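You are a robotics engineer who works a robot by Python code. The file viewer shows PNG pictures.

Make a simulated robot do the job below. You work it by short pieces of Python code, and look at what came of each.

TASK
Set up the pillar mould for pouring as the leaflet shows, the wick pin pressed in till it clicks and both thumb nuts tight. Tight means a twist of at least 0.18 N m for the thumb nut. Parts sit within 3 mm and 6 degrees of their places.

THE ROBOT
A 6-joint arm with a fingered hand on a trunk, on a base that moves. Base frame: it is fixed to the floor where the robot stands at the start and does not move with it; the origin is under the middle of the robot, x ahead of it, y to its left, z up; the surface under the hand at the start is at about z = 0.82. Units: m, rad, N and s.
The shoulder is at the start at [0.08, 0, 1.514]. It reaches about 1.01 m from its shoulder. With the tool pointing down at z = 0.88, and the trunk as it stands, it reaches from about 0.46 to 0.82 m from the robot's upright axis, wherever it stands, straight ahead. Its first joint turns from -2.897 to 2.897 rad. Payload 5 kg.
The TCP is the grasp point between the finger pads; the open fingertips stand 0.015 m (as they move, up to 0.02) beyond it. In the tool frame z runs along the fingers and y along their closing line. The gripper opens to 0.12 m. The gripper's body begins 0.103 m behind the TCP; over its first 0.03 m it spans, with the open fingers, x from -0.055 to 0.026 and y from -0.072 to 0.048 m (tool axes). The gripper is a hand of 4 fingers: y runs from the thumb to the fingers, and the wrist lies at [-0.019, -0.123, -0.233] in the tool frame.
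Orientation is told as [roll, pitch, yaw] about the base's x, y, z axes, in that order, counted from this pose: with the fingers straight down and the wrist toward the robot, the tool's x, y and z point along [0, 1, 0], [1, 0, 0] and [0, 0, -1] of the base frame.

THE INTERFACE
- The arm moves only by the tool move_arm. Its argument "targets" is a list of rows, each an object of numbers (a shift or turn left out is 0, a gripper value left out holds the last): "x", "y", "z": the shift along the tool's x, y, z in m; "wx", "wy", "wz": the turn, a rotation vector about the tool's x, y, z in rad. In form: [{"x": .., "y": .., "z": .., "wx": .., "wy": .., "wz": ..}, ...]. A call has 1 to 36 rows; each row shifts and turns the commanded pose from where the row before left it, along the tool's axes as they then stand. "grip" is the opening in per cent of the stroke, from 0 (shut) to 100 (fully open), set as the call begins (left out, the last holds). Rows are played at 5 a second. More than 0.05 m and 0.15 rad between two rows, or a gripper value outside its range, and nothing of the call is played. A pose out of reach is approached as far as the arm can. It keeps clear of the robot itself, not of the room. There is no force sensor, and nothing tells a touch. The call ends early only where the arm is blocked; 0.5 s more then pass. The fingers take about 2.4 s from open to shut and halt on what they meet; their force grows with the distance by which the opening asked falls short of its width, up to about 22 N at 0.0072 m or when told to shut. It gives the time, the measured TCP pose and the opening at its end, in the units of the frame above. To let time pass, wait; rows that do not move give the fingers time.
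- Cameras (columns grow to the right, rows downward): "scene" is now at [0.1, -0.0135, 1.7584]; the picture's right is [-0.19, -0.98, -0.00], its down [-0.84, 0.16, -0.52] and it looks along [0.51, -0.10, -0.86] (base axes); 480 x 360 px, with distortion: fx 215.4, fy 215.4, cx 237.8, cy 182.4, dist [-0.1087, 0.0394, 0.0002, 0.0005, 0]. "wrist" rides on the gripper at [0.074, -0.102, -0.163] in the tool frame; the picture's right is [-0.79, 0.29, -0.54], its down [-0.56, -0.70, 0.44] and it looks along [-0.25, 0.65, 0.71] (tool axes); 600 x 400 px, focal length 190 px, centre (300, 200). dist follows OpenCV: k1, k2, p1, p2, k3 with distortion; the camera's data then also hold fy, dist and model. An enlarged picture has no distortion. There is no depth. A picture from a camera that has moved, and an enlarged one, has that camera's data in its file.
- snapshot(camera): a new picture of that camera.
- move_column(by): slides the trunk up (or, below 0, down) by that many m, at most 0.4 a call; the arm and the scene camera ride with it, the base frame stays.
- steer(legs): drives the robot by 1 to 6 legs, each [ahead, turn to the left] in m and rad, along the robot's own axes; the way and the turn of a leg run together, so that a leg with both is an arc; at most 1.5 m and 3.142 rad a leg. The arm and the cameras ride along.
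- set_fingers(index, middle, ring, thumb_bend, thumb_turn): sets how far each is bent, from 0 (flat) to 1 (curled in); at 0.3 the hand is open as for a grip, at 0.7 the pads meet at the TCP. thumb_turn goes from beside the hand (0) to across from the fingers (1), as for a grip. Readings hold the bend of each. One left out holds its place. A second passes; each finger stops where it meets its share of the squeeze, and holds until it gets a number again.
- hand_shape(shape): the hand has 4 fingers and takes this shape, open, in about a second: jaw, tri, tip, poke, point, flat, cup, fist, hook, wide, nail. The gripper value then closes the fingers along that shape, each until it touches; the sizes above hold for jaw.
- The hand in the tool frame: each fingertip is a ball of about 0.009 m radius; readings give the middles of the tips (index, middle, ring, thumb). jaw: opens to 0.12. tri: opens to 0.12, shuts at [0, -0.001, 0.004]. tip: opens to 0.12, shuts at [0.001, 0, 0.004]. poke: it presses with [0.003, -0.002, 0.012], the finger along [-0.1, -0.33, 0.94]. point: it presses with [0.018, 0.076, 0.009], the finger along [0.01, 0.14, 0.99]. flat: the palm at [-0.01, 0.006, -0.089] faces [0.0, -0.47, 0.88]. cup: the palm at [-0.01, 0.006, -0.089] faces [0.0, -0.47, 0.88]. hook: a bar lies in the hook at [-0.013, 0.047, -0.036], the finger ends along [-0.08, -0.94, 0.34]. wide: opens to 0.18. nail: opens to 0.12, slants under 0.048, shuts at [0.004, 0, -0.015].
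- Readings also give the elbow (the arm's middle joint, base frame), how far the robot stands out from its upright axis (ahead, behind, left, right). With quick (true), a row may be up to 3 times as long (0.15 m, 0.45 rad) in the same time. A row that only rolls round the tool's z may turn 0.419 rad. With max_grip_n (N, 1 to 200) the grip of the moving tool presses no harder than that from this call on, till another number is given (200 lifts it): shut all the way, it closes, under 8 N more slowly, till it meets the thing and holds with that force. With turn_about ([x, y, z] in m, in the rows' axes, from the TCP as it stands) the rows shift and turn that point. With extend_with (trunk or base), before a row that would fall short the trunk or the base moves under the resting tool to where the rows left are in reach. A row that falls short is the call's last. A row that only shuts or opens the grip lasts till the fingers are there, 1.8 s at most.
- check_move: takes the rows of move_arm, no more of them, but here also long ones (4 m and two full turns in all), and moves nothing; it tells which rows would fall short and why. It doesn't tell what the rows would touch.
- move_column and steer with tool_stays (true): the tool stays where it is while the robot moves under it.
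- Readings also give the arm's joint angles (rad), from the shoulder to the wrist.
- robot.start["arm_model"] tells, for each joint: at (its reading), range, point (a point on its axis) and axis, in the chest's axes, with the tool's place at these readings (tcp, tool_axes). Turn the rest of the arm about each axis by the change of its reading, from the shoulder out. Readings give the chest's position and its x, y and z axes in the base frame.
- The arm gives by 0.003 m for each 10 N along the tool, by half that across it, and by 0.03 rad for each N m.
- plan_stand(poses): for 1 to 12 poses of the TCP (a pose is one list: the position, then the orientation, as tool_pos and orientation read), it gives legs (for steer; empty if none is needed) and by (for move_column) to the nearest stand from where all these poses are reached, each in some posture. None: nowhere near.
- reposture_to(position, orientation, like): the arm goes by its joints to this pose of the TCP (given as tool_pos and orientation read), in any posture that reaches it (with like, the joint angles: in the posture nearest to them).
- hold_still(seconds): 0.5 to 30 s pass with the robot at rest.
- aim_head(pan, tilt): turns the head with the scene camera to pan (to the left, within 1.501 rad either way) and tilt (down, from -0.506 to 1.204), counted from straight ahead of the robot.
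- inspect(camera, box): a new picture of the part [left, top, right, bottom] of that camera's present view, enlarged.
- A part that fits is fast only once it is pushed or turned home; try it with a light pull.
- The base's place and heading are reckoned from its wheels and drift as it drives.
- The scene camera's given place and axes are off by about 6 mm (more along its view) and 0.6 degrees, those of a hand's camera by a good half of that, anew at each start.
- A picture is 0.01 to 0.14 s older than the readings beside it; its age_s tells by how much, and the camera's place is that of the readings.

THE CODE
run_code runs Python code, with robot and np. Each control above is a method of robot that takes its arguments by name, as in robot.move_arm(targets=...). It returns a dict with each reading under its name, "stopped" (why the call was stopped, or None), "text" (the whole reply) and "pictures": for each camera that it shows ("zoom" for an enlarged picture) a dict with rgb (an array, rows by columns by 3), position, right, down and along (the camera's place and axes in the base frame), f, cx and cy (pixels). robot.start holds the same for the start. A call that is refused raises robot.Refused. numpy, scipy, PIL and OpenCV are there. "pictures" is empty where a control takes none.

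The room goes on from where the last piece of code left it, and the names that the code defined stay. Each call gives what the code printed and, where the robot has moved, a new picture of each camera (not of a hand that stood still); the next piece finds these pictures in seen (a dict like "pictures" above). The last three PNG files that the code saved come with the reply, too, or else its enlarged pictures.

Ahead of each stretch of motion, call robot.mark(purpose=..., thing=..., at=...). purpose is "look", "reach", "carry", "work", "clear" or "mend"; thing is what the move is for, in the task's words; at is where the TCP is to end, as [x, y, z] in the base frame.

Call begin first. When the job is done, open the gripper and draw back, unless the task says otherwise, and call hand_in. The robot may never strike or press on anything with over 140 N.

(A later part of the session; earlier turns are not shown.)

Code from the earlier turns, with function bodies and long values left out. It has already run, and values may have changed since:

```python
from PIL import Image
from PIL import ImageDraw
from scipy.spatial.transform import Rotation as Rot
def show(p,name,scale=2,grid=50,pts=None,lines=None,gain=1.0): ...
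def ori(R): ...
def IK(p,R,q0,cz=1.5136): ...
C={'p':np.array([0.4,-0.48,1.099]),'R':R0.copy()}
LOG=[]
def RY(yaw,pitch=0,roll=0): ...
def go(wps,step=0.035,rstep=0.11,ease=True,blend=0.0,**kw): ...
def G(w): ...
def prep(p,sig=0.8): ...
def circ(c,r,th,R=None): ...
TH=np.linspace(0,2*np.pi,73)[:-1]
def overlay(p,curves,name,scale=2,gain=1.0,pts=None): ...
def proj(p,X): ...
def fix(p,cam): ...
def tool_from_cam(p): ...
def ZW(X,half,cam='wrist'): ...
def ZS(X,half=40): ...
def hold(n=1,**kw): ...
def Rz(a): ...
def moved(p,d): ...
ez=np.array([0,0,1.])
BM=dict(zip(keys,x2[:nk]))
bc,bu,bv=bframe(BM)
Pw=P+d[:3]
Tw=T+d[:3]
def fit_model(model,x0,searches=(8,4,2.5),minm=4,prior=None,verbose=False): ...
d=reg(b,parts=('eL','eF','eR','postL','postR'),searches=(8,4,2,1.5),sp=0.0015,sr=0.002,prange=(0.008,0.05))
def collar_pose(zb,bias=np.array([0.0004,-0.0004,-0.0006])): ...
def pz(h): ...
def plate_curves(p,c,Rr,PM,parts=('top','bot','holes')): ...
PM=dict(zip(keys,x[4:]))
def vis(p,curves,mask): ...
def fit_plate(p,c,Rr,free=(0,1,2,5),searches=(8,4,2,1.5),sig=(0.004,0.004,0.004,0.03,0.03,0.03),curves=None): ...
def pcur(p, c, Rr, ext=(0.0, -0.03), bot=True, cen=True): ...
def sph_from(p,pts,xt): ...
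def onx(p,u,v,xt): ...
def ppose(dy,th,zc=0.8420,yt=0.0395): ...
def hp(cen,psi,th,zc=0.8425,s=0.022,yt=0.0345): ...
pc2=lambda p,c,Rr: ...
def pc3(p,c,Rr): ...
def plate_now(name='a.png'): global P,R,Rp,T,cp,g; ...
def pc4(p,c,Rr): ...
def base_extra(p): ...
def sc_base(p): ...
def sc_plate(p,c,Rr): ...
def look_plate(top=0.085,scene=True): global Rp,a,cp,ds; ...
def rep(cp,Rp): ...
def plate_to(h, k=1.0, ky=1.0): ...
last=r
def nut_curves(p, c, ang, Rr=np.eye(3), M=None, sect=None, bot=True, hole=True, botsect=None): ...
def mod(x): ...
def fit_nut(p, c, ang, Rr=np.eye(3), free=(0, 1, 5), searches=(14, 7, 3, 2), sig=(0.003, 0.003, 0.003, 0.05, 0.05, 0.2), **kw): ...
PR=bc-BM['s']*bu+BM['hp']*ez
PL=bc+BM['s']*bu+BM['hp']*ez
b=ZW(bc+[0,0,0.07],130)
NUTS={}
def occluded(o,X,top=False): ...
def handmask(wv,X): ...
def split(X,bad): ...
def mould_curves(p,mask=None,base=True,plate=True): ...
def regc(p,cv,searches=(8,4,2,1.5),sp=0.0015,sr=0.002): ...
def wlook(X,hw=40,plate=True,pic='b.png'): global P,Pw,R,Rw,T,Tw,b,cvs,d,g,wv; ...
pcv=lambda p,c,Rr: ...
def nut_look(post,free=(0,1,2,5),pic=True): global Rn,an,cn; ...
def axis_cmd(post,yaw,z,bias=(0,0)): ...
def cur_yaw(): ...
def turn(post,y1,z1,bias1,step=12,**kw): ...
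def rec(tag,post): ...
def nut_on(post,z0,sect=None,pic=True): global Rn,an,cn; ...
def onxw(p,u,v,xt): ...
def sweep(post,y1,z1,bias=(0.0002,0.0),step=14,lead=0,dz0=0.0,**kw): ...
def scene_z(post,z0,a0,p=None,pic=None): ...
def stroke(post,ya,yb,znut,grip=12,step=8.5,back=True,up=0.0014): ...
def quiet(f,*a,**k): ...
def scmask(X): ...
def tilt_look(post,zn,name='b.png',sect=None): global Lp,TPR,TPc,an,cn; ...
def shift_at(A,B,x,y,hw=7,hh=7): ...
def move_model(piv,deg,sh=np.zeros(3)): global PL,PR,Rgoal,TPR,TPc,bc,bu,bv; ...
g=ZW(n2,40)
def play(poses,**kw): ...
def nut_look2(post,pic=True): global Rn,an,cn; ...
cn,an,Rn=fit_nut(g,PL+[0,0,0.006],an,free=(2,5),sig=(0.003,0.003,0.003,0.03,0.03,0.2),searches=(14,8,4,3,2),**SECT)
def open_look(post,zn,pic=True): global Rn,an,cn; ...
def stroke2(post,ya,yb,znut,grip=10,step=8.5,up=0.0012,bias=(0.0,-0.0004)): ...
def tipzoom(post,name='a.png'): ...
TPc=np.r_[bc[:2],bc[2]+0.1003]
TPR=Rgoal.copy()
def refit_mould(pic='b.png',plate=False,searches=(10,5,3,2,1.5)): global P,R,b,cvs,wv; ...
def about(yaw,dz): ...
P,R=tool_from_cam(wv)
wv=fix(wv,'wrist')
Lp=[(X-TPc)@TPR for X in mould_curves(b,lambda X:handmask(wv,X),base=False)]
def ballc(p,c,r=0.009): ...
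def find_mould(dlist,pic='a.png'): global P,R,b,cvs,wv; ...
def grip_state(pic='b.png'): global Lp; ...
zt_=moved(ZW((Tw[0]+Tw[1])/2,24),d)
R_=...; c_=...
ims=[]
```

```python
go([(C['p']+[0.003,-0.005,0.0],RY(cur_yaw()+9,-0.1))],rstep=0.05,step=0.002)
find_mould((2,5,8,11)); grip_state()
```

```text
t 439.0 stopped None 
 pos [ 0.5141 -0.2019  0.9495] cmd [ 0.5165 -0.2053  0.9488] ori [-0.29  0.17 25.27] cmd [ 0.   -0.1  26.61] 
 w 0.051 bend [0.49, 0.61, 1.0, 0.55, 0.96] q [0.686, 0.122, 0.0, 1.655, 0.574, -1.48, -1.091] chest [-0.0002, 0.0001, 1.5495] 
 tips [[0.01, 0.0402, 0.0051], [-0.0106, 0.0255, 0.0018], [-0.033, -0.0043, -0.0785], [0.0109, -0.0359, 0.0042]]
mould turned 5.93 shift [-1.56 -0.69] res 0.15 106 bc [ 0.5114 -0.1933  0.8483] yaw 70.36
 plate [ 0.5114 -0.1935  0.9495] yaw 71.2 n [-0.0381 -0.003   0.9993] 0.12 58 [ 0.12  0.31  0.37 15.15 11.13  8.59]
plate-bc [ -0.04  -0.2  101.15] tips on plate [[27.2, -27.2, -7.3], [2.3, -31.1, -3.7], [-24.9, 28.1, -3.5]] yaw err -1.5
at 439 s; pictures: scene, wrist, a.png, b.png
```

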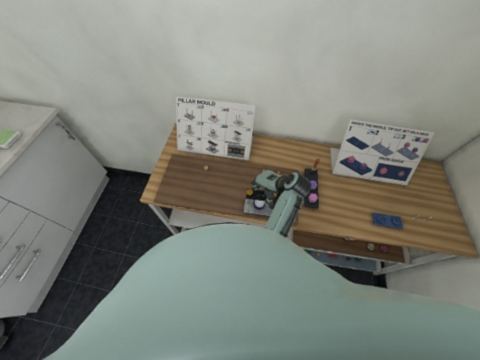

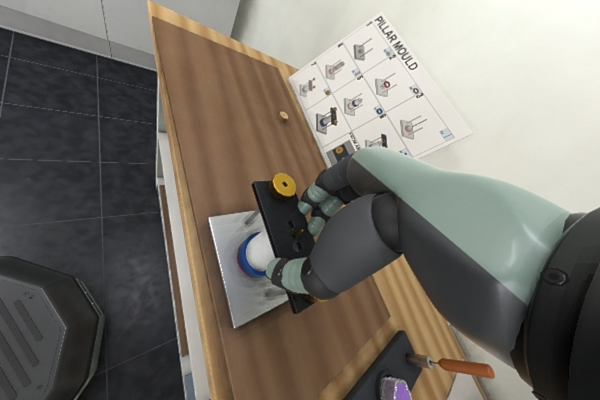

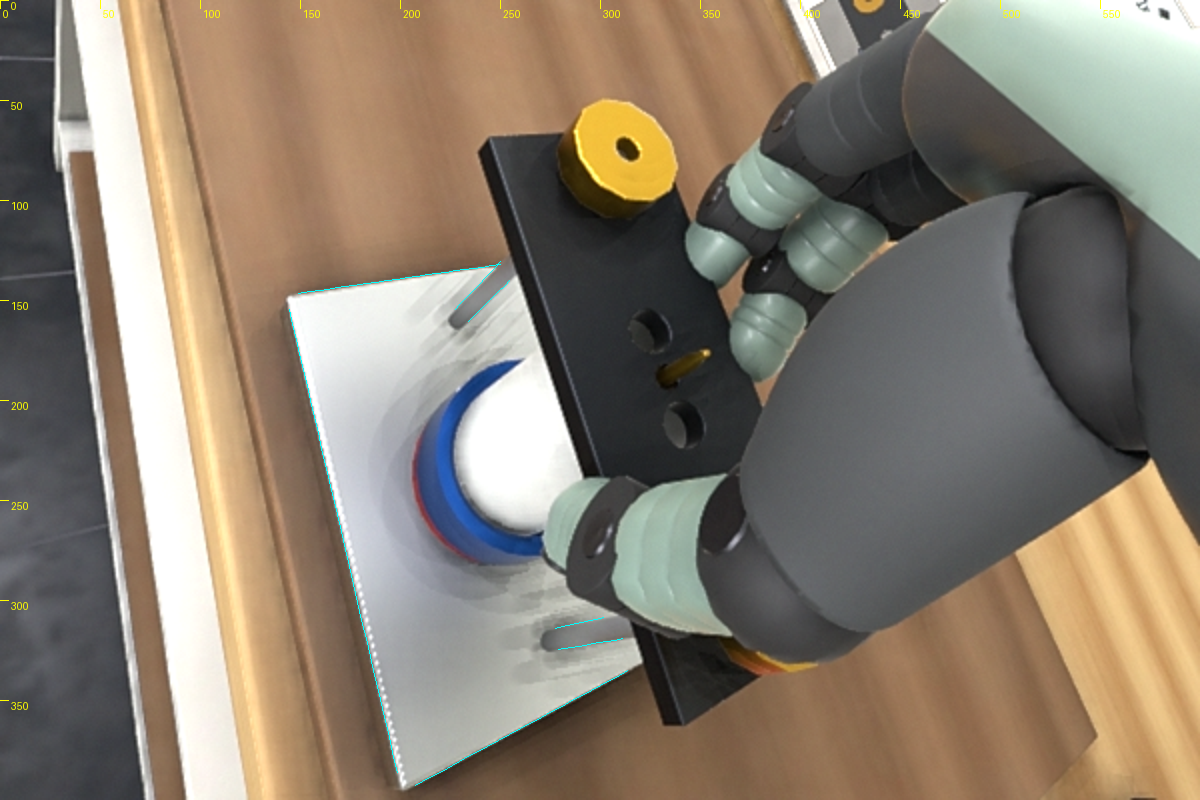

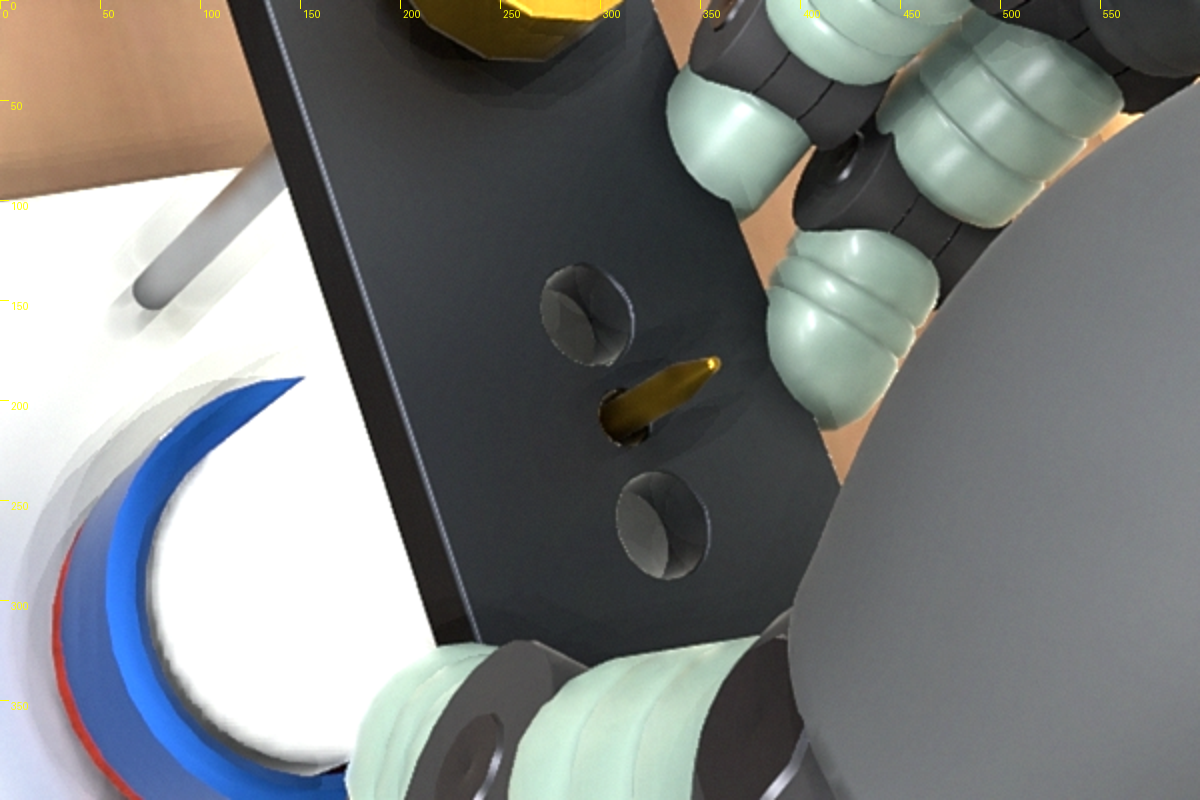

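```python
for p_,Rr_,r_ in LOG[-34:-8]:
    t_=np.array(r_['fingertips'])*1000
    print(r_['t'],'yaw',round(np.degrees(ori(Rr_))[2],1),'err',round(np.degrees(r_['orientation'][2])-np.degrees(ori(Rr_))[2],2),'cmd',(p_*1000).round(1),'pos-cmd',((np.array(r_['tool_pos'])-p_)*1000).round(1),'w',r_['width'],'I',t_[0],'M',t_[1],'T',t_[3],r_['stopped'])
```

```text
310.0 yaw -24.5 err -0.31 cmd [ 497.1 -246.1  965.4] pos-cmd [ 0.4  0.7 -0.1] w 0.0188 I [11.2 18.4  5.4] M [-11.4  19.    5.2] T [  0.6 -19.8   3. ] None
312.9 yaw -119.5 err -0.25 cmd [ 499.  -244.7  965.1] pos-cmd [-1.  -1.6  0. ] w 0.0184 I [10.4 16.9  5.1] M [-11.1  18.1   4. ] T [ -1.8 -20.7   3.6] None
314.0 yaw -128.5 err -0.13 cmd [ 499.2 -244.8  964.6] pos-cmd [-1.2 -1.6  0.3] w 0.0195 I [10.4 16.9  5.1] M [-11.1  18.1   4. ] T [ -0.3 -21.2   2.9] None
320.5 yaw 80.5 err -0.17 cmd [ 498.9 -247.8  965. ] pos-cmd [-1.1 -0.5 -0.8] w 0.0339 I [11.1 25.2  5.1] M [-11.2  25.3   5.2] T [  0.2 -26.9   2.3] None
321.2 yaw 80.5 err -0.4 cmd [ 498.9 -247.8 1005. ] pos-cmd [ -1.8   0.  -26.8] w 0.0339 I [11.1 25.2  5.1] M [-11.2  25.3   5.2] T [  0.2 -26.9   2.3] None
324.6 yaw 22.8 err -0.57 cmd [721.  127.4 872. ] pos-cmd [  0.1  -0.2 -25.5] w 0.0381 I [10.8 28.4  5.4] M [-11.3  27.8   4.8] T [ -0.3 -29.3   3.2] None
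326.1 yaw 22.3 err -0.01 cmd [720.7 127.1 847.3] pos-cmd [ 0.  -0.1 -1. ] w 0.0207 I [11.5 17.   4.5] M [-11.4  16.7   3.8] T [ -0.5 -21.4   2.9] None
326.7 yaw 22.3 err -0.01 cmd [720.7 127.1 847.3] pos-cmd [-0.1 -0.1 -1. ] w 0.0207 I [11.5 17.   4.5] M [-11.4  16.7   3.8] T [ -0.5 -21.4   2.9] None
330.2 yaw 72.0 err 0.42 cmd [ 530.3 -150.   981.2] pos-cmd [ 0.5  1.8 -0.3] w 0.0185 I [10.9 17.6  4.7] M [-11.5  16.8   3.9] T [ -0.7 -21.3   2.8] None
331.2 yaw 72.0 err 0.36 cmd [ 528.8 -149.6  976.2] pos-cmd [ 0.9  1.  -0.8] w 0.0185 I [10.9 17.6  4.7] M [-11.5  16.8   3.9] T [ -0.7 -21.3   2.8] None
332.4 yaw 72.0 err 0.36 cmd [ 529.  -148.5  972.2] pos-cmd [-0.  -0.1  0.4] w 0.0185 I [10.9 17.6  4.7] M [-11.5  16.8   3.9] T [ -0.7 -21.3   2.8] None
333.6 yaw 72.0 err 0.36 cmd [ 529.3 -148.2  965.4] pos-cmd [ 1.  -0.2  1.2] w 0.0185 I [10.9 17.6  4.7] M [-11.5  16.8   3.9] T [ -0.7 -21.3   2.8] None
338.8 yaw -113.0 err -0.22 cmd [ 529.7 -147.8  965.8] pos-cmd [-0.3 -0.9  0.3] w 0.0197 I [10.9 16.6  5. ] M [-10.4  16.5   3.9] T [  0.2 -21.4   3.4] None
345.3 yaw 86.0 err -0.17 cmd [ 529.9 -149.4  968.4] pos-cmd [-0.5 -0.6 -1.3] w 0.0351 I [11.3 24.5  5.1] M [-10.4  24.7   4.3] T [ -0.2 -27.2   3.3] None
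351.7 yaw -116.0 err -0.2 cmd [ 530.4 -146.5  967.5] pos-cmd [ 1.1 -0.6  0.7] w 0.022 I [11.6 17.8  5.2] M [-10.4  18.3   4. ] T [  0.5 -19.6   2.9] None
358.4 yaw 88.0 err 0.35 cmd [ 530.1 -149.   967.8] pos-cmd [-1.4 -1.1 -0.3] w 0.0336 I [11.2 25.2  4.6] M [-11.5  25.4   4.7] T [  0.  -26.8   3.7] None
364.8 yaw -116.0 err -0.02 cmd [ 530.4 -146.5  966.8] pos-cmd [ 0.  -2.2 -1.7] w 0.0208 I [11. 17.  4.] M [-12.1  18.6   5.8] T [  0.3 -20.6   3.3] None
371.4 yaw 88.0 err 0.12 cmd [ 530.1 -149.   967. ] pos-cmd [-1.6 -1.5 -0.8] w 0.0332 I [10.9 24.7  5.3] M [-11.7  25.8   4.6] T [  0.2 -27.1   4. ] None
377.8 yaw -116.0 err -0.14 cmd [ 530.4 -146.5  966. ] pos-cmd [ 0.9 -0.1 -0.4] w 0.0201 I [12.3 17.4  3.8] M [-11.9  18.3   5.1] T [ -1.1 -20.9   3.4] None
384.4 yaw 88.0 err 0.41 cmd [ 530.1 -149.   966.4] pos-cmd [-2.2 -1.7 -0.1] w 0.0337 I [11.9 26.2  5.2] M [-12.6  25.1   5. ] T [  0.  -26.2   2.8] None
390.7 yaw -116.0 err 0.38 cmd [ 530.4 -146.5  965.4] pos-cmd [ 0.6 -0.7 -0.1] w 0.0214 I [11.1 17.5  3.7] M [-11.9  19.1   4.7] T [ -0.5 -19.8   3.4] None
397.3 yaw 88.0 err 0.18 cmd [ 530.1 -149.   966.3] pos-cmd [-1.9 -0.4 -2.5] w 0.0338 I [11.9 24.8  4.9] M [-11.9  24.8   5.3] T [  0.  -26.4   3.4] None
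403.7 yaw -116.0 err 0.21 cmd [ 530.4 -146.5  966.2] pos-cmd [ 1.5 -3.1  0.5] w 0.011 I [11.4 13.6  5.2] M [-11.   14.3   5.5] T [  0.3 -14.7   3. ] None
410.2 yaw 88.0 err -0.68 cmd [ 530.4 -148.8  966.6] pos-cmd [-7.3 -2.6 -1.5] w 0.0329 I [11.  25.1  5.2] M [-12.   24.9   5.9] T [  1.7 -29.4   4.2] None
416.9 yaw -116.0 err 0.21 cmd [ 530.4 -146.5  965.6] pos-cmd [-2.7 -0.3 -1.5] w 0.0103 I [10.8 12.2  4.5] M [-12.1  14.4   5.1] T [ -0.3 -16.4   3.9] None
423.3 yaw 88.0 err 0.24 cmd [ 530.4 -148.8  966. ] pos-cmd [-1.7 -2.4 -2.2] w 0.0338 I [11.6 26.2  5.2] M [-11.   25.6   4.1] T [  0.  -27.6   4.1] None
at 439 s; pictures: none, as the robot has not moved
```

```python
def RT(yaw,tilt): return RY(yaw,-0.1)@Rot.from_rotvec([np.radians(tilt),0,0]).as_matrix()
for tl in (2.5,-2.5):
    Rr=RT(0,tl); print(tl,[(Rr@np.array(t_))[2].round(4) for t_ in ([0.011,0.018,0.0048],[0,-0.0205,0.0032])])
q=np.array(last['joint angles'])
for yw_ in (60,70,76,80,84):
    for z_ in (0.964,0.99):
        print(yw_,z_,[(lambda s:(s[0][5].round(3),round(s[1],4)))(IK(np.r_[PL[:2],z_],RT(yw_,tl),q,1.549)) for tl in (0,2.5,-2.5)])
q=np.array([0.2,0.2,0,1.6,-0.6,-1.8,1.6])
for yw_ in (-100,-108,-112,-116):
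    print(yw_,[(lambda s:(s[0][5].round(3),round(s[1],4)))(IK(np.r_[PL[:2],0.964],RT(yw_,tl),q,1.549)) for tl in (0,2.5,-2.5)])
print(PL,PR)
```

```text
2.5 [np.float64(-0.0055), np.float64(-0.0023)]
-2.5 [np.float64(-0.004), np.float64(-0.0041)]
60 0.964 [(np.float64(-1.765), np.float64(0.0)), (np.float64(-1.769), np.float64(0.0)), (np.float64(-1.762), np.float64(0.0))]
60 0.99 [(np.float64(-1.823), np.float64(0.0)), (np.float64(-1.828), np.float64(0.0)), (np.float64(-1.818), np.float64(0.0))]
70 0.964 [(np.float64(-1.844), np.float64(0.0)), (np.float64(-1.844), np.float64(0.0)), (np.float64(-1.845), np.float64(0.0))]
70 0.99 [(np.float64(-1.902), np.float64(0.0)), (np.float64(-1.903), np.float64(0.0)), (np.float64(-1.9), np.float64(0.0))]
76 0.964 [(np.float64(-1.889), np.float64(0.0)), (np.float64(-1.887), np.float64(0.0)), (np.float64(-1.891), np.float64(0.0))]
76 0.99 [(np.float64(-1.947), np.float64(0.0)), (np.float64(-1.946), np.float64(0.0)), (np.float64(-1.947), np.float64(0.0))]
80 0.964 [(np.float64(-1.917), np.float64(0.0)), (np.float64(-1.914), np.float64(0.0)), (np.float64(-1.92), np.float64(0.0))]
80 0.99 [(np.float64(-1.976), np.float64(0.0)), (np.float64(-1.974), np.float64(0.0)), (np.float64(-1.977), np.float64(0.0))]
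84 0.964 [(np.float64(-1.944), np.float64(0.0)), (np.float64(-1.94), np.float64(0.0)), (np.float64(-1.948), np.float64(0.0))]
84 0.99 [(np.float64(-2.003), np.float64(0.0)), (np.float64(-2.001), np.float64(0.0)), (np.float64(-2.006), np.float64(0.0))]
-100 [(np.float64(-1.835), np.float64(0.0)), (np.float64(-1.836), np.float64(0.0)), (np.float64(-1.834), np.float64(0.0))]
-108 [(np.float64(-1.906), np.float64(0.0)), (np.float64(-1.904), np.float64(0.0)), (np.float64(-1.908), np.float64(0.0))]
-112 [(np.float64(-1.94), np.float64(0.0)), (np.float64(-1.936), np.float64(0.0)), (np.float64(-1.943), np.float64(0.0))]
-116 [(np.float64(-1.972), np.float64(0.0)), (np.float64(-1.967), np.float64(0.0)), (np.float64(-1.976), np.float64(0.0))]
[ 0.5288 -0.1446  0.9612] [ 0.494  -0.242   0.9612]
at 439 s; pictures: none, as the robot has not moved
```

```python
TILT=-2.5; ax=np.array([0.0002,0.0013,0.004])
def axis_cmd(post,yaw,z,bias=(0,0)):
    Rr=RT(yaw,TILT); p=np.r_[post[:2]-np.array(bias),0]-Rr@ax; p[2]=z; return (p,Rr)
pa_=C['p'].copy(); pb_=np.array([0.511,-0.1953,0.9492]); ya_=cur_yaw()
robot.mark(purpose='clear',thing='pillar mould, top plate',at=[0.511,-0.1953,0.992])
poses=[(pa_+(pb_-pa_)*s_,RY(ya_-dy_,-0.1)) for s_,dy_ in ((0.1,2),(0.35,4.5),(0.65,6.5),(0.9,7.5),(1,8))]
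poses+=[(pb_+dz_*ez,RY(ya_-dy_,-0.1)) for dz_,dy_ in ((0.004,8),(0.014,8),(0.028,7),(0.040,4))]
play(poses,grip=G(0.095))
tgt=axis_cmd(PL,76,0.992,bias=(-0.0005,0.0))
robot.mark(purpose='reach',thing='left thumb nut',at=[float(tgt[0][0]),float(tgt[0][1]),0.964])
go([(C['p']*0.6+tgt[0]*0.4+0.004*ez,RT(cur_yaw()*0.6+76*0.4,TILT*0.4)),tgt],step=0.02,rstep=0.14,grip=G(0.034),max_grip_n=8)
find_mould((0,),'c.png')
zn=open_look(PL,0.0032)
```

```text
t 441.2 stopped None 
 pos [ 0.5101 -0.1913  0.9881] cmd [ 0.511  -0.1953  0.9892] ori [-0.4  -0.06 22.75] cmd [-0.   -0.1  22.61] 
 w 0.096 bend [0.38, 0.38, 0.95, 0.38, 0.98] q [0.668, 0.099, 0.0, 1.803, 0.552, -1.548, -0.977] chest [-0.0, -0.0002, 1.5499] 
 tips [[0.0108, 0.0562, 0.0051], [-0.011, 0.0576, 0.0049], [-0.0332, -0.0076, -0.0654], [0.0001, -0.0581, 0.0041]]
t 443.2 stopped None 
 pos [ 0.5279 -0.1438  0.9918] cmd [ 0.5291 -0.1461  0.992 ] ori [-0.23 -2.46 75.92] cmd [ 0.  -2.6 76. ] 
 w 0.0353 bend [0.59, 0.59, 0.95, 0.58, 1.0] q [0.569, 0.347, 0.0, 1.452, 0.707, -1.95, -1.676] chest [0.0002, -0.0, 1.5499] 
 tips [[0.0114, 0.0263, 0.0059], [-0.0108, 0.0255, 0.0049], [-0.0332, -0.0076, -0.0654], [-0.0001, -0.028, 0.0031]]
mould turned 1.79 shift [ 1.13 -2.43] res 0.25 51 bc [ 0.5125 -0.1957  0.8483] yaw 72.14
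t 443.2 nut over tip 4.31 side [ 0.17 -0.2 ] angle 17.5 in hand -13.3 in tool [ 0.6 -2.1 25.9] Pw-cmd [ 0.2  0.3 -0.5] reg [ 0.2  0.8  0.2 -1.8  1.2 -2.9]
at 443 s; pictures: scene, wrist, c.png, b.png, a.png
```

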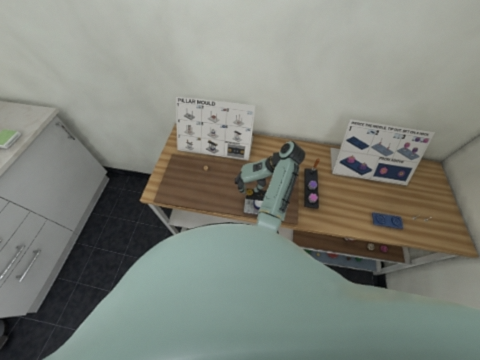

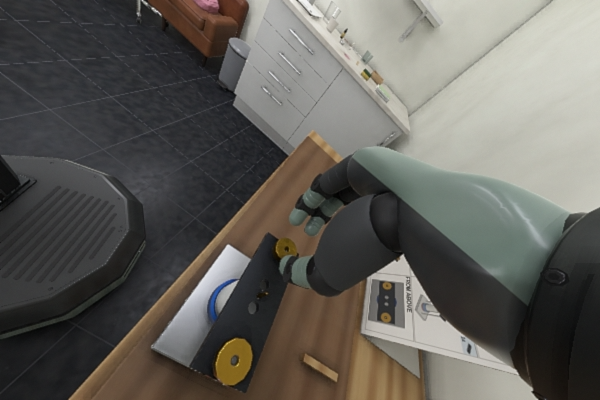

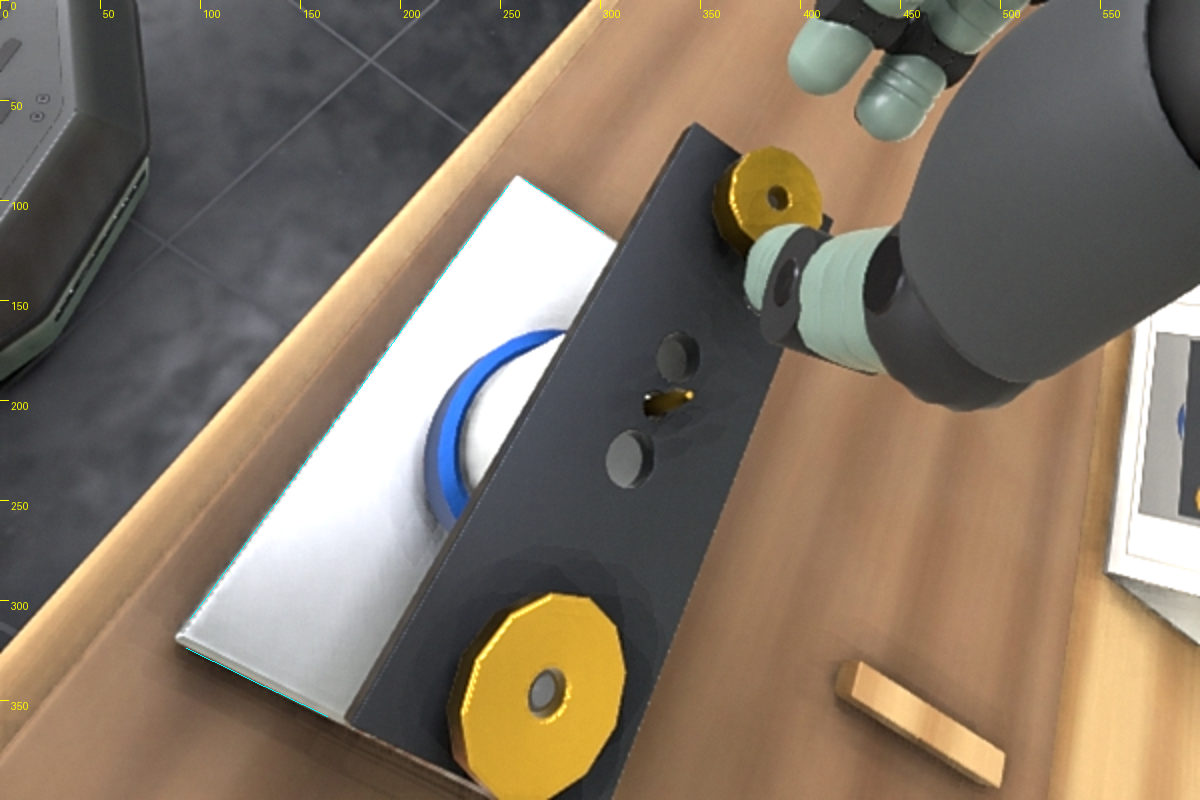

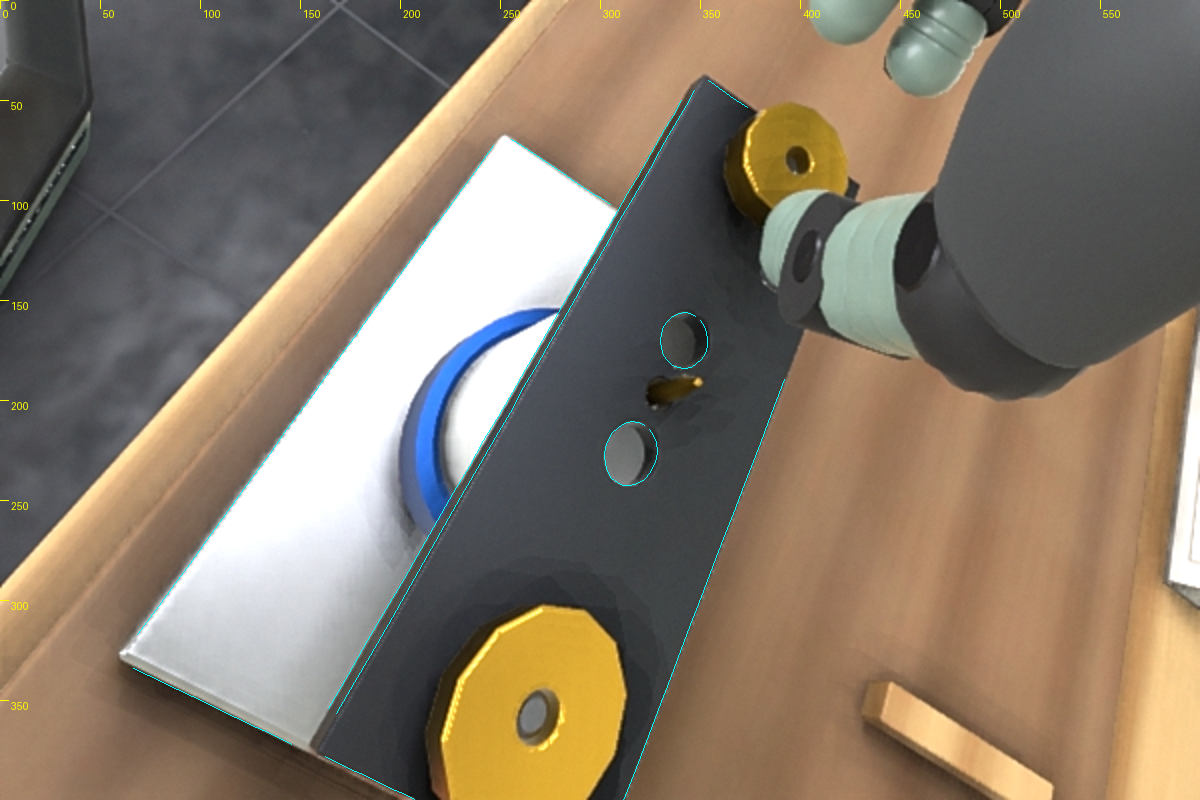

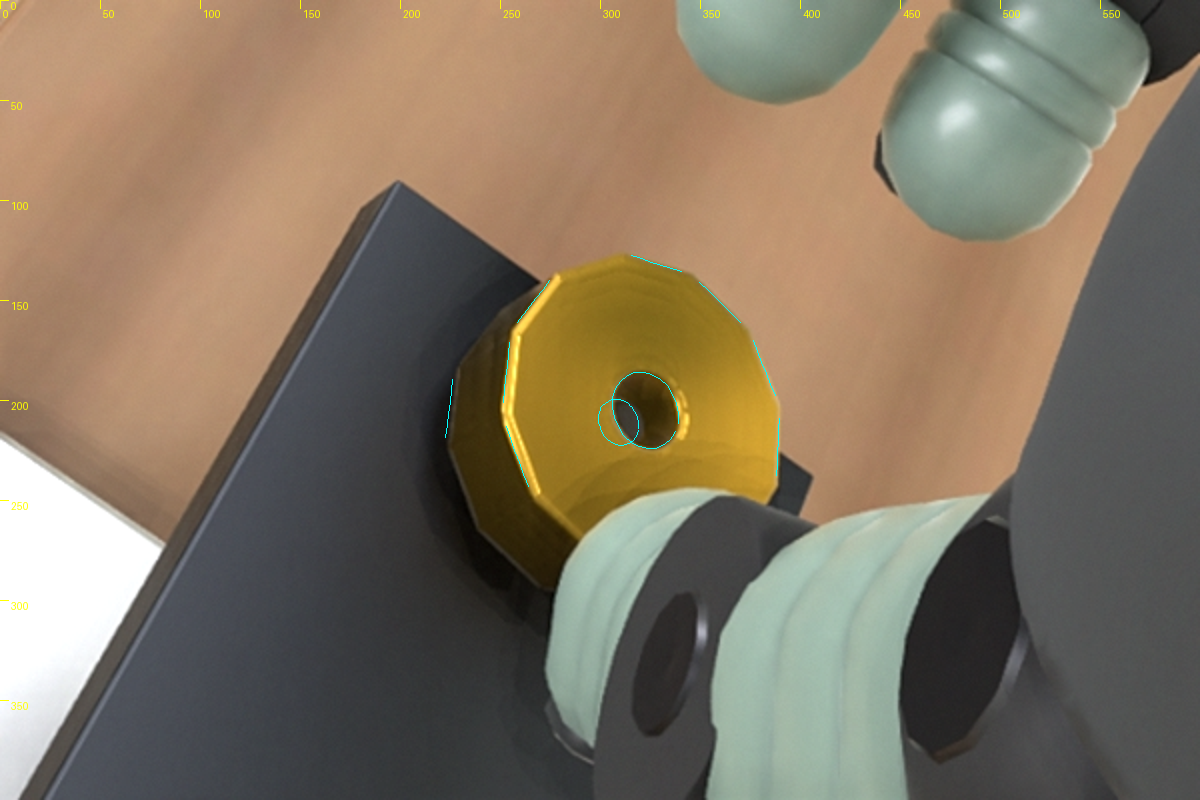

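```python
NUTS['L']=PL+0.0042*ez
tz=tipzoom(PR,'c.png')
tgt=axis_cmd(PL,86,0.9650,bias=(0.0,0.0))
go([(tgt[0]+0.012*ez,RT(84,TILT)),tgt],step=0.01,rstep=0.1)
zn=open_look(PL,0.0042)
print('tips z under nut top',((cn[2]-Tw[[0,1,3],2])*1000).round(1),'radial',(np.linalg.norm((Tw-PL)[[0,1,3],:2],axis=1)*1000).round(1))
tz=tipzoom(PL,'b.png')
```

```text
t 444.7 stopped None 
 pos [ 0.5278 -0.1457  0.9649] cmd [ 0.5285 -0.148   0.965 ] ori [-0.17 -2.01 85.77] cmd [ 0.  -2.6 86. ] 
 w 0.0357 bend [0.59, 0.59, 0.95, 0.57, 1.0] q [0.546, 0.398, 0.0, 1.297, 0.653, -1.962, -1.871] chest [-0.0004, 0.0011, 1.5504] 
 tips [[0.0114, 0.0263, 0.0059], [-0.0108, 0.0255, 0.0049], [-0.0332, -0.0076, -0.0654], [-0.0001, -0.028, 0.0031]]
t 444.7 nut over tip 4.22 side [ 0.34 -0.28] angle 17.7 in hand 7.2 in tool [ 0.   1.2 -0.9] Pw-cmd [ 0.2  0.1 -0.5] reg [ 1.7 -0.6  0.5 -0.7  2.1 -4.1]
tips z under nut top [5.9 5.  5.1] radial [27.4 26.7 29.3]
at 445 s; pictures: scene, wrist, c.png, a.png, b.png
```

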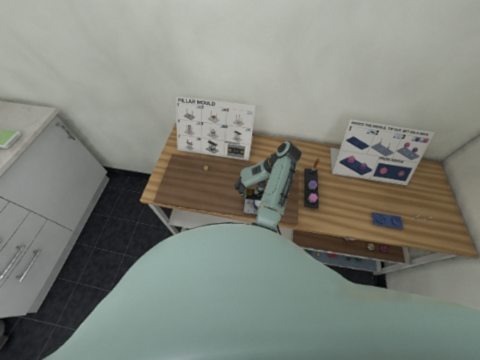

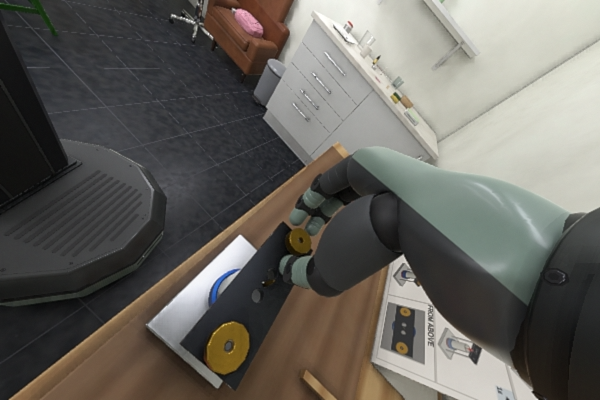

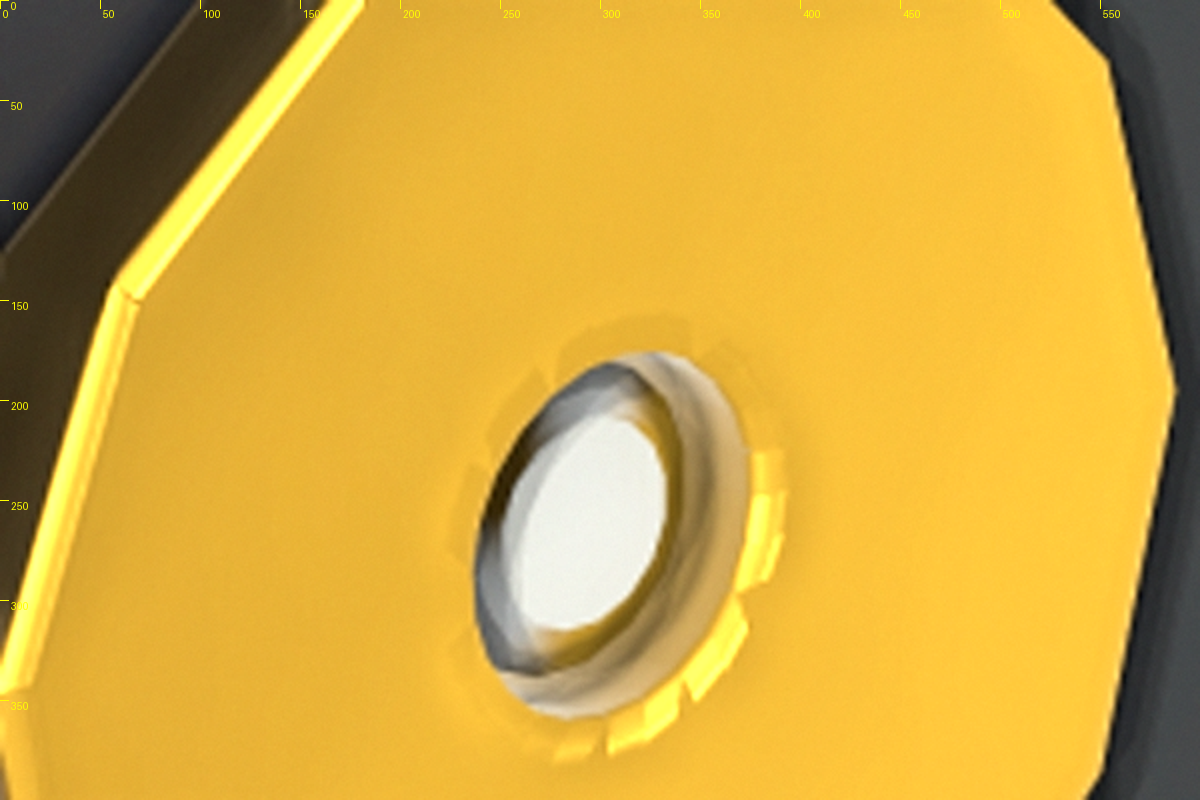

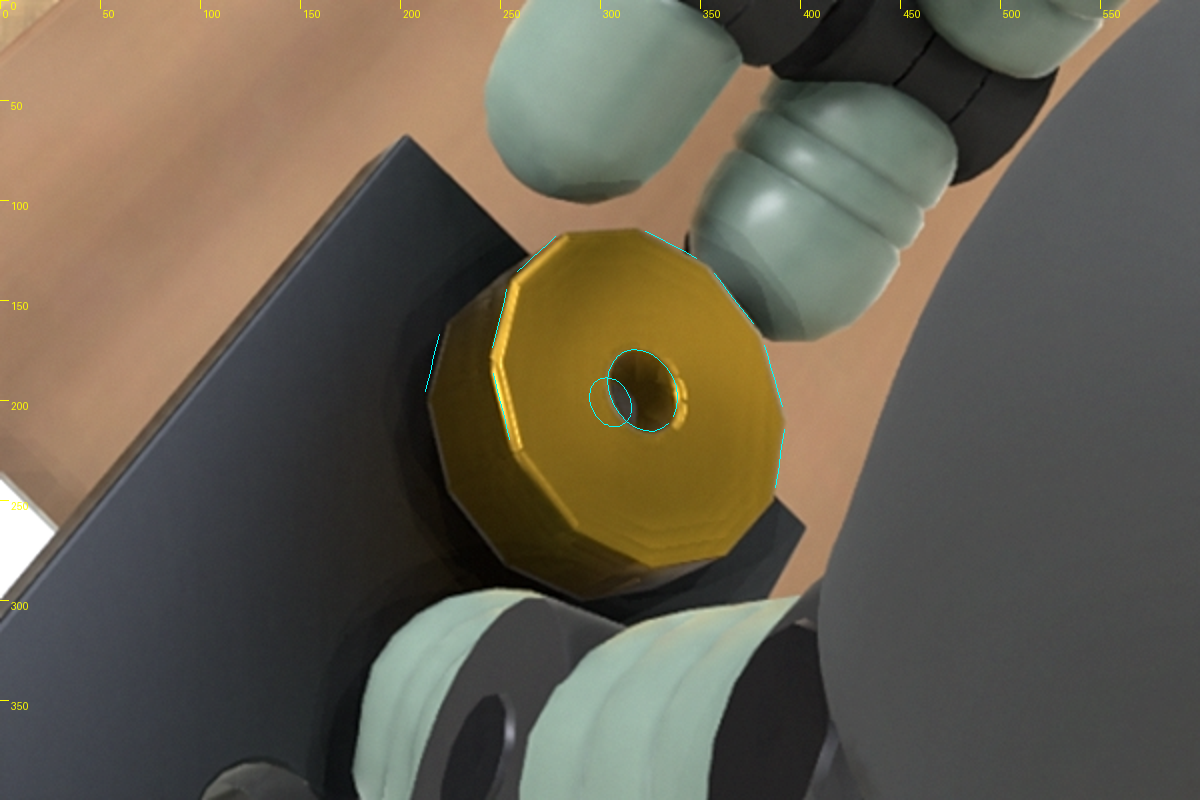

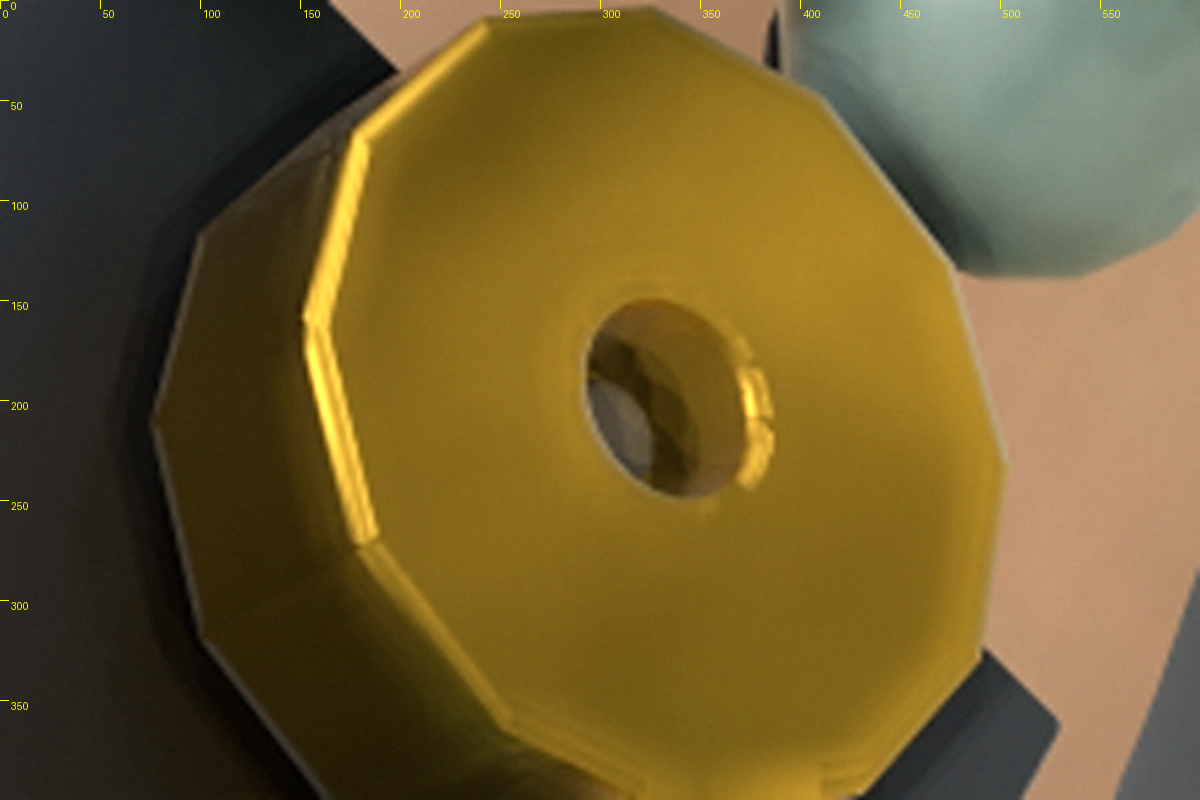

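```python
def held_ok(lim=0.016):
    w_=last['width']; t_=np.array(last['fingertips'])
    if w_<lim or abs(t_[3,0])>0.006: raise RuntimeError('grip doubtful: width %.4f thumb x %.4f'%(w_,t_[3,0]))
def qlook(post,zn,pic=True):
    quiet(wlook,post,45,pic='b.png' if pic else None)
    top=post+zn*ez
    print(' t',last['t'],'yaw',round(cur_yaw(),1),'yaw err',round(float((np.degrees(ori(Rw))[2]-cur_yaw()+180)%360-180),2),'cam yaw err',round(float((np.degrees(ori(R))[2]-cur_yaw()+180)%360-180),2),'w',last['width'],'Pw-cmd',((Pw-C['p'])*1000).round(1),'axis in tool',((post+(zn-0.005)*ez-Pw)@Rw*1000).round(1),'tips under top',((top[2]-Tw[[0,1,3],2])*1000).round(1),'reg',(d*1000).round(1))
    if pic: overlay(g,[circ(top,0.014,TH)],'a.png',gain=1.4)
robot.mark(purpose='work',thing='left thumb nut',at=[float(v) for v in C['p']])
hold(1,grip=G(0.010),max_grip_n=8); held_ok()
sweep(PL,-14,0.9645,bias=(0,0.0005),step=8.5); held_ok()
qlook(PL,0.0039)
```

```text
t 446.0 stopped None 
 pos [ 0.5281 -0.1453  0.9649] cmd [ 0.5285 -0.148   0.965 ] ori [-0.11 -2.12 85.89] cmd [ 0.  -2.6 86. ] 
 w 0.0205 bend [0.64, 0.63, 0.98, 0.63, 1.0] q [0.546, 0.398, 0.0, 1.299, 0.653, -1.962, -1.871] chest [-0.0002, 0.0014, 1.5503] 
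 tips [[0.0122, 0.0176, 0.0051], [-0.0109, 0.0189, 0.0043], [-0.0333, -0.0069, -0.0713], [0.0003, -0.0196, 0.0024]]
t 449.3 stopped None 
 pos [ 0.5261 -0.1432  0.9649] cmd [ 0.5269 -0.1469  0.9645] ori [ -0.11  -2.64 -13.69] cmd [  0.   -2.6 -14. ] 
 w 0.019 bend [0.63, 0.63, 1.0, 0.64, 1.0] q [0.396, -0.093, 0.0, 1.93, 0.11, -1.155, -0.166] chest [-0.0002, 0.0013, 1.5503] 
 tips [[0.0122, 0.0176, 0.0051], [-0.0122, 0.0194, 0.0048], [-0.0325, -0.0062, -0.0764], [-0.0001, -0.0185, 0.0033]]
 t 449.3 yaw -14.0 yaw err 0.56 cam yaw err 0.25 w 0.019 Pw-cmd [-0.   0.6  0.8] axis in tool [0.1 1.3 5.2] tips under top [4.2 3.7 4. ] reg [-0.9 -2.8 -0.3 -2.5  0.3  5.2]
at 449 s; pictures: scene, wrist, b.png, a.png
```

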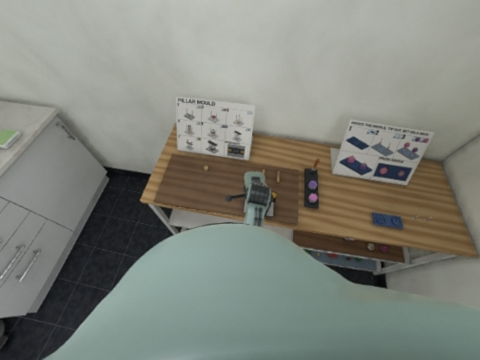

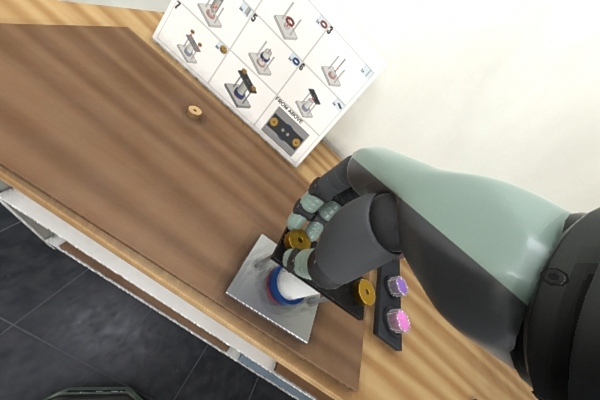

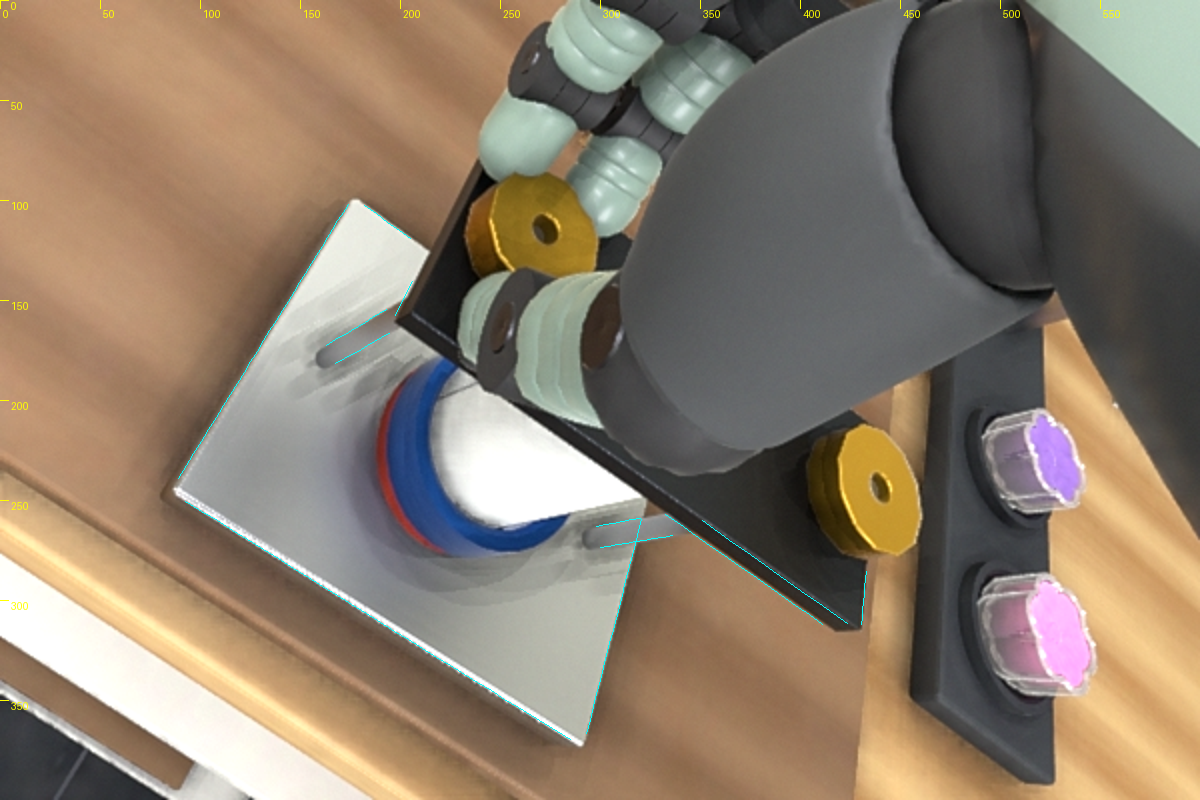

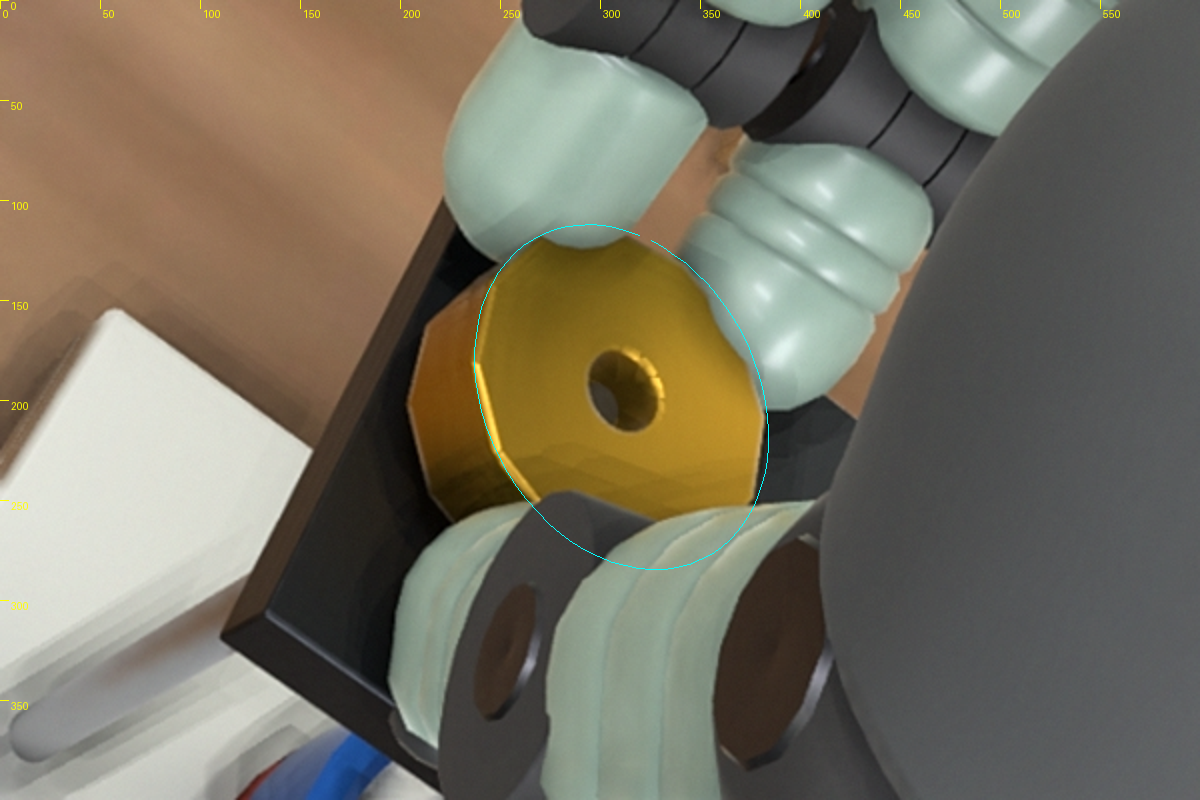

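```python
def seam_look(name='c.png',side=1):
    zs_=moved(ZW(bc+side*0.0222*bu+[0,0,0.03],10),d)
    refs=[np.array([bc+side*0.02225*(Rz(a_)@bu)+[0,0,h_] for h_ in (0.018,0.026)]) for a_ in (-6,0,6)]+[np.array([bc+side*0.02225*(Rz(a_)@bu)+[0,0,h_] for h_ in (0.036,0.044)]) for a_ in (-6,0,6)]
    overlay(zs_,refs,name,gain=1.2); return zs_
zseam=seam_look()
sweep(PL,-114,0.9632,bias=(0,0.0005),step=8.5,dz0=-0.0008); held_ok()
qlook(PL,0.0036)
```

```text
t 452.6 stopped None 
 pos [ 0.5285 -0.1424  0.9655] cmd [ 0.5288 -0.1456  0.9632] ori [   0.46   -3.04 -114.02] cmd [   0.    -2.6 -114. ] 
 w 0.0182 bend [0.66, 0.67, 1.0, 0.64, 1.0] q [0.023, 0.262, 0.0, 1.494, -0.698, -1.962, 1.766] chest [0.0017, 0.0015, 1.5488] 
 tips [[0.0125, 0.0165, 0.0044], [-0.0119, 0.0146, 0.0035], [-0.0328, -0.0046, -0.0776], [-0.0002, -0.0168, 0.0034]]
 t 452.6 yaw -114.0 yaw err 0.17 cam yaw err -0.11 w 0.0182 Pw-cmd [-1.6  1.5  1.1] axis in tool [2.  1.5 4.6] tips under top [3.9 3.3 4.8] reg [-2.1  0.9 -0.7 -0.9 -0.1  5. ]
at 453 s; pictures: scene, wrist, c.png, b.png, a.png
```

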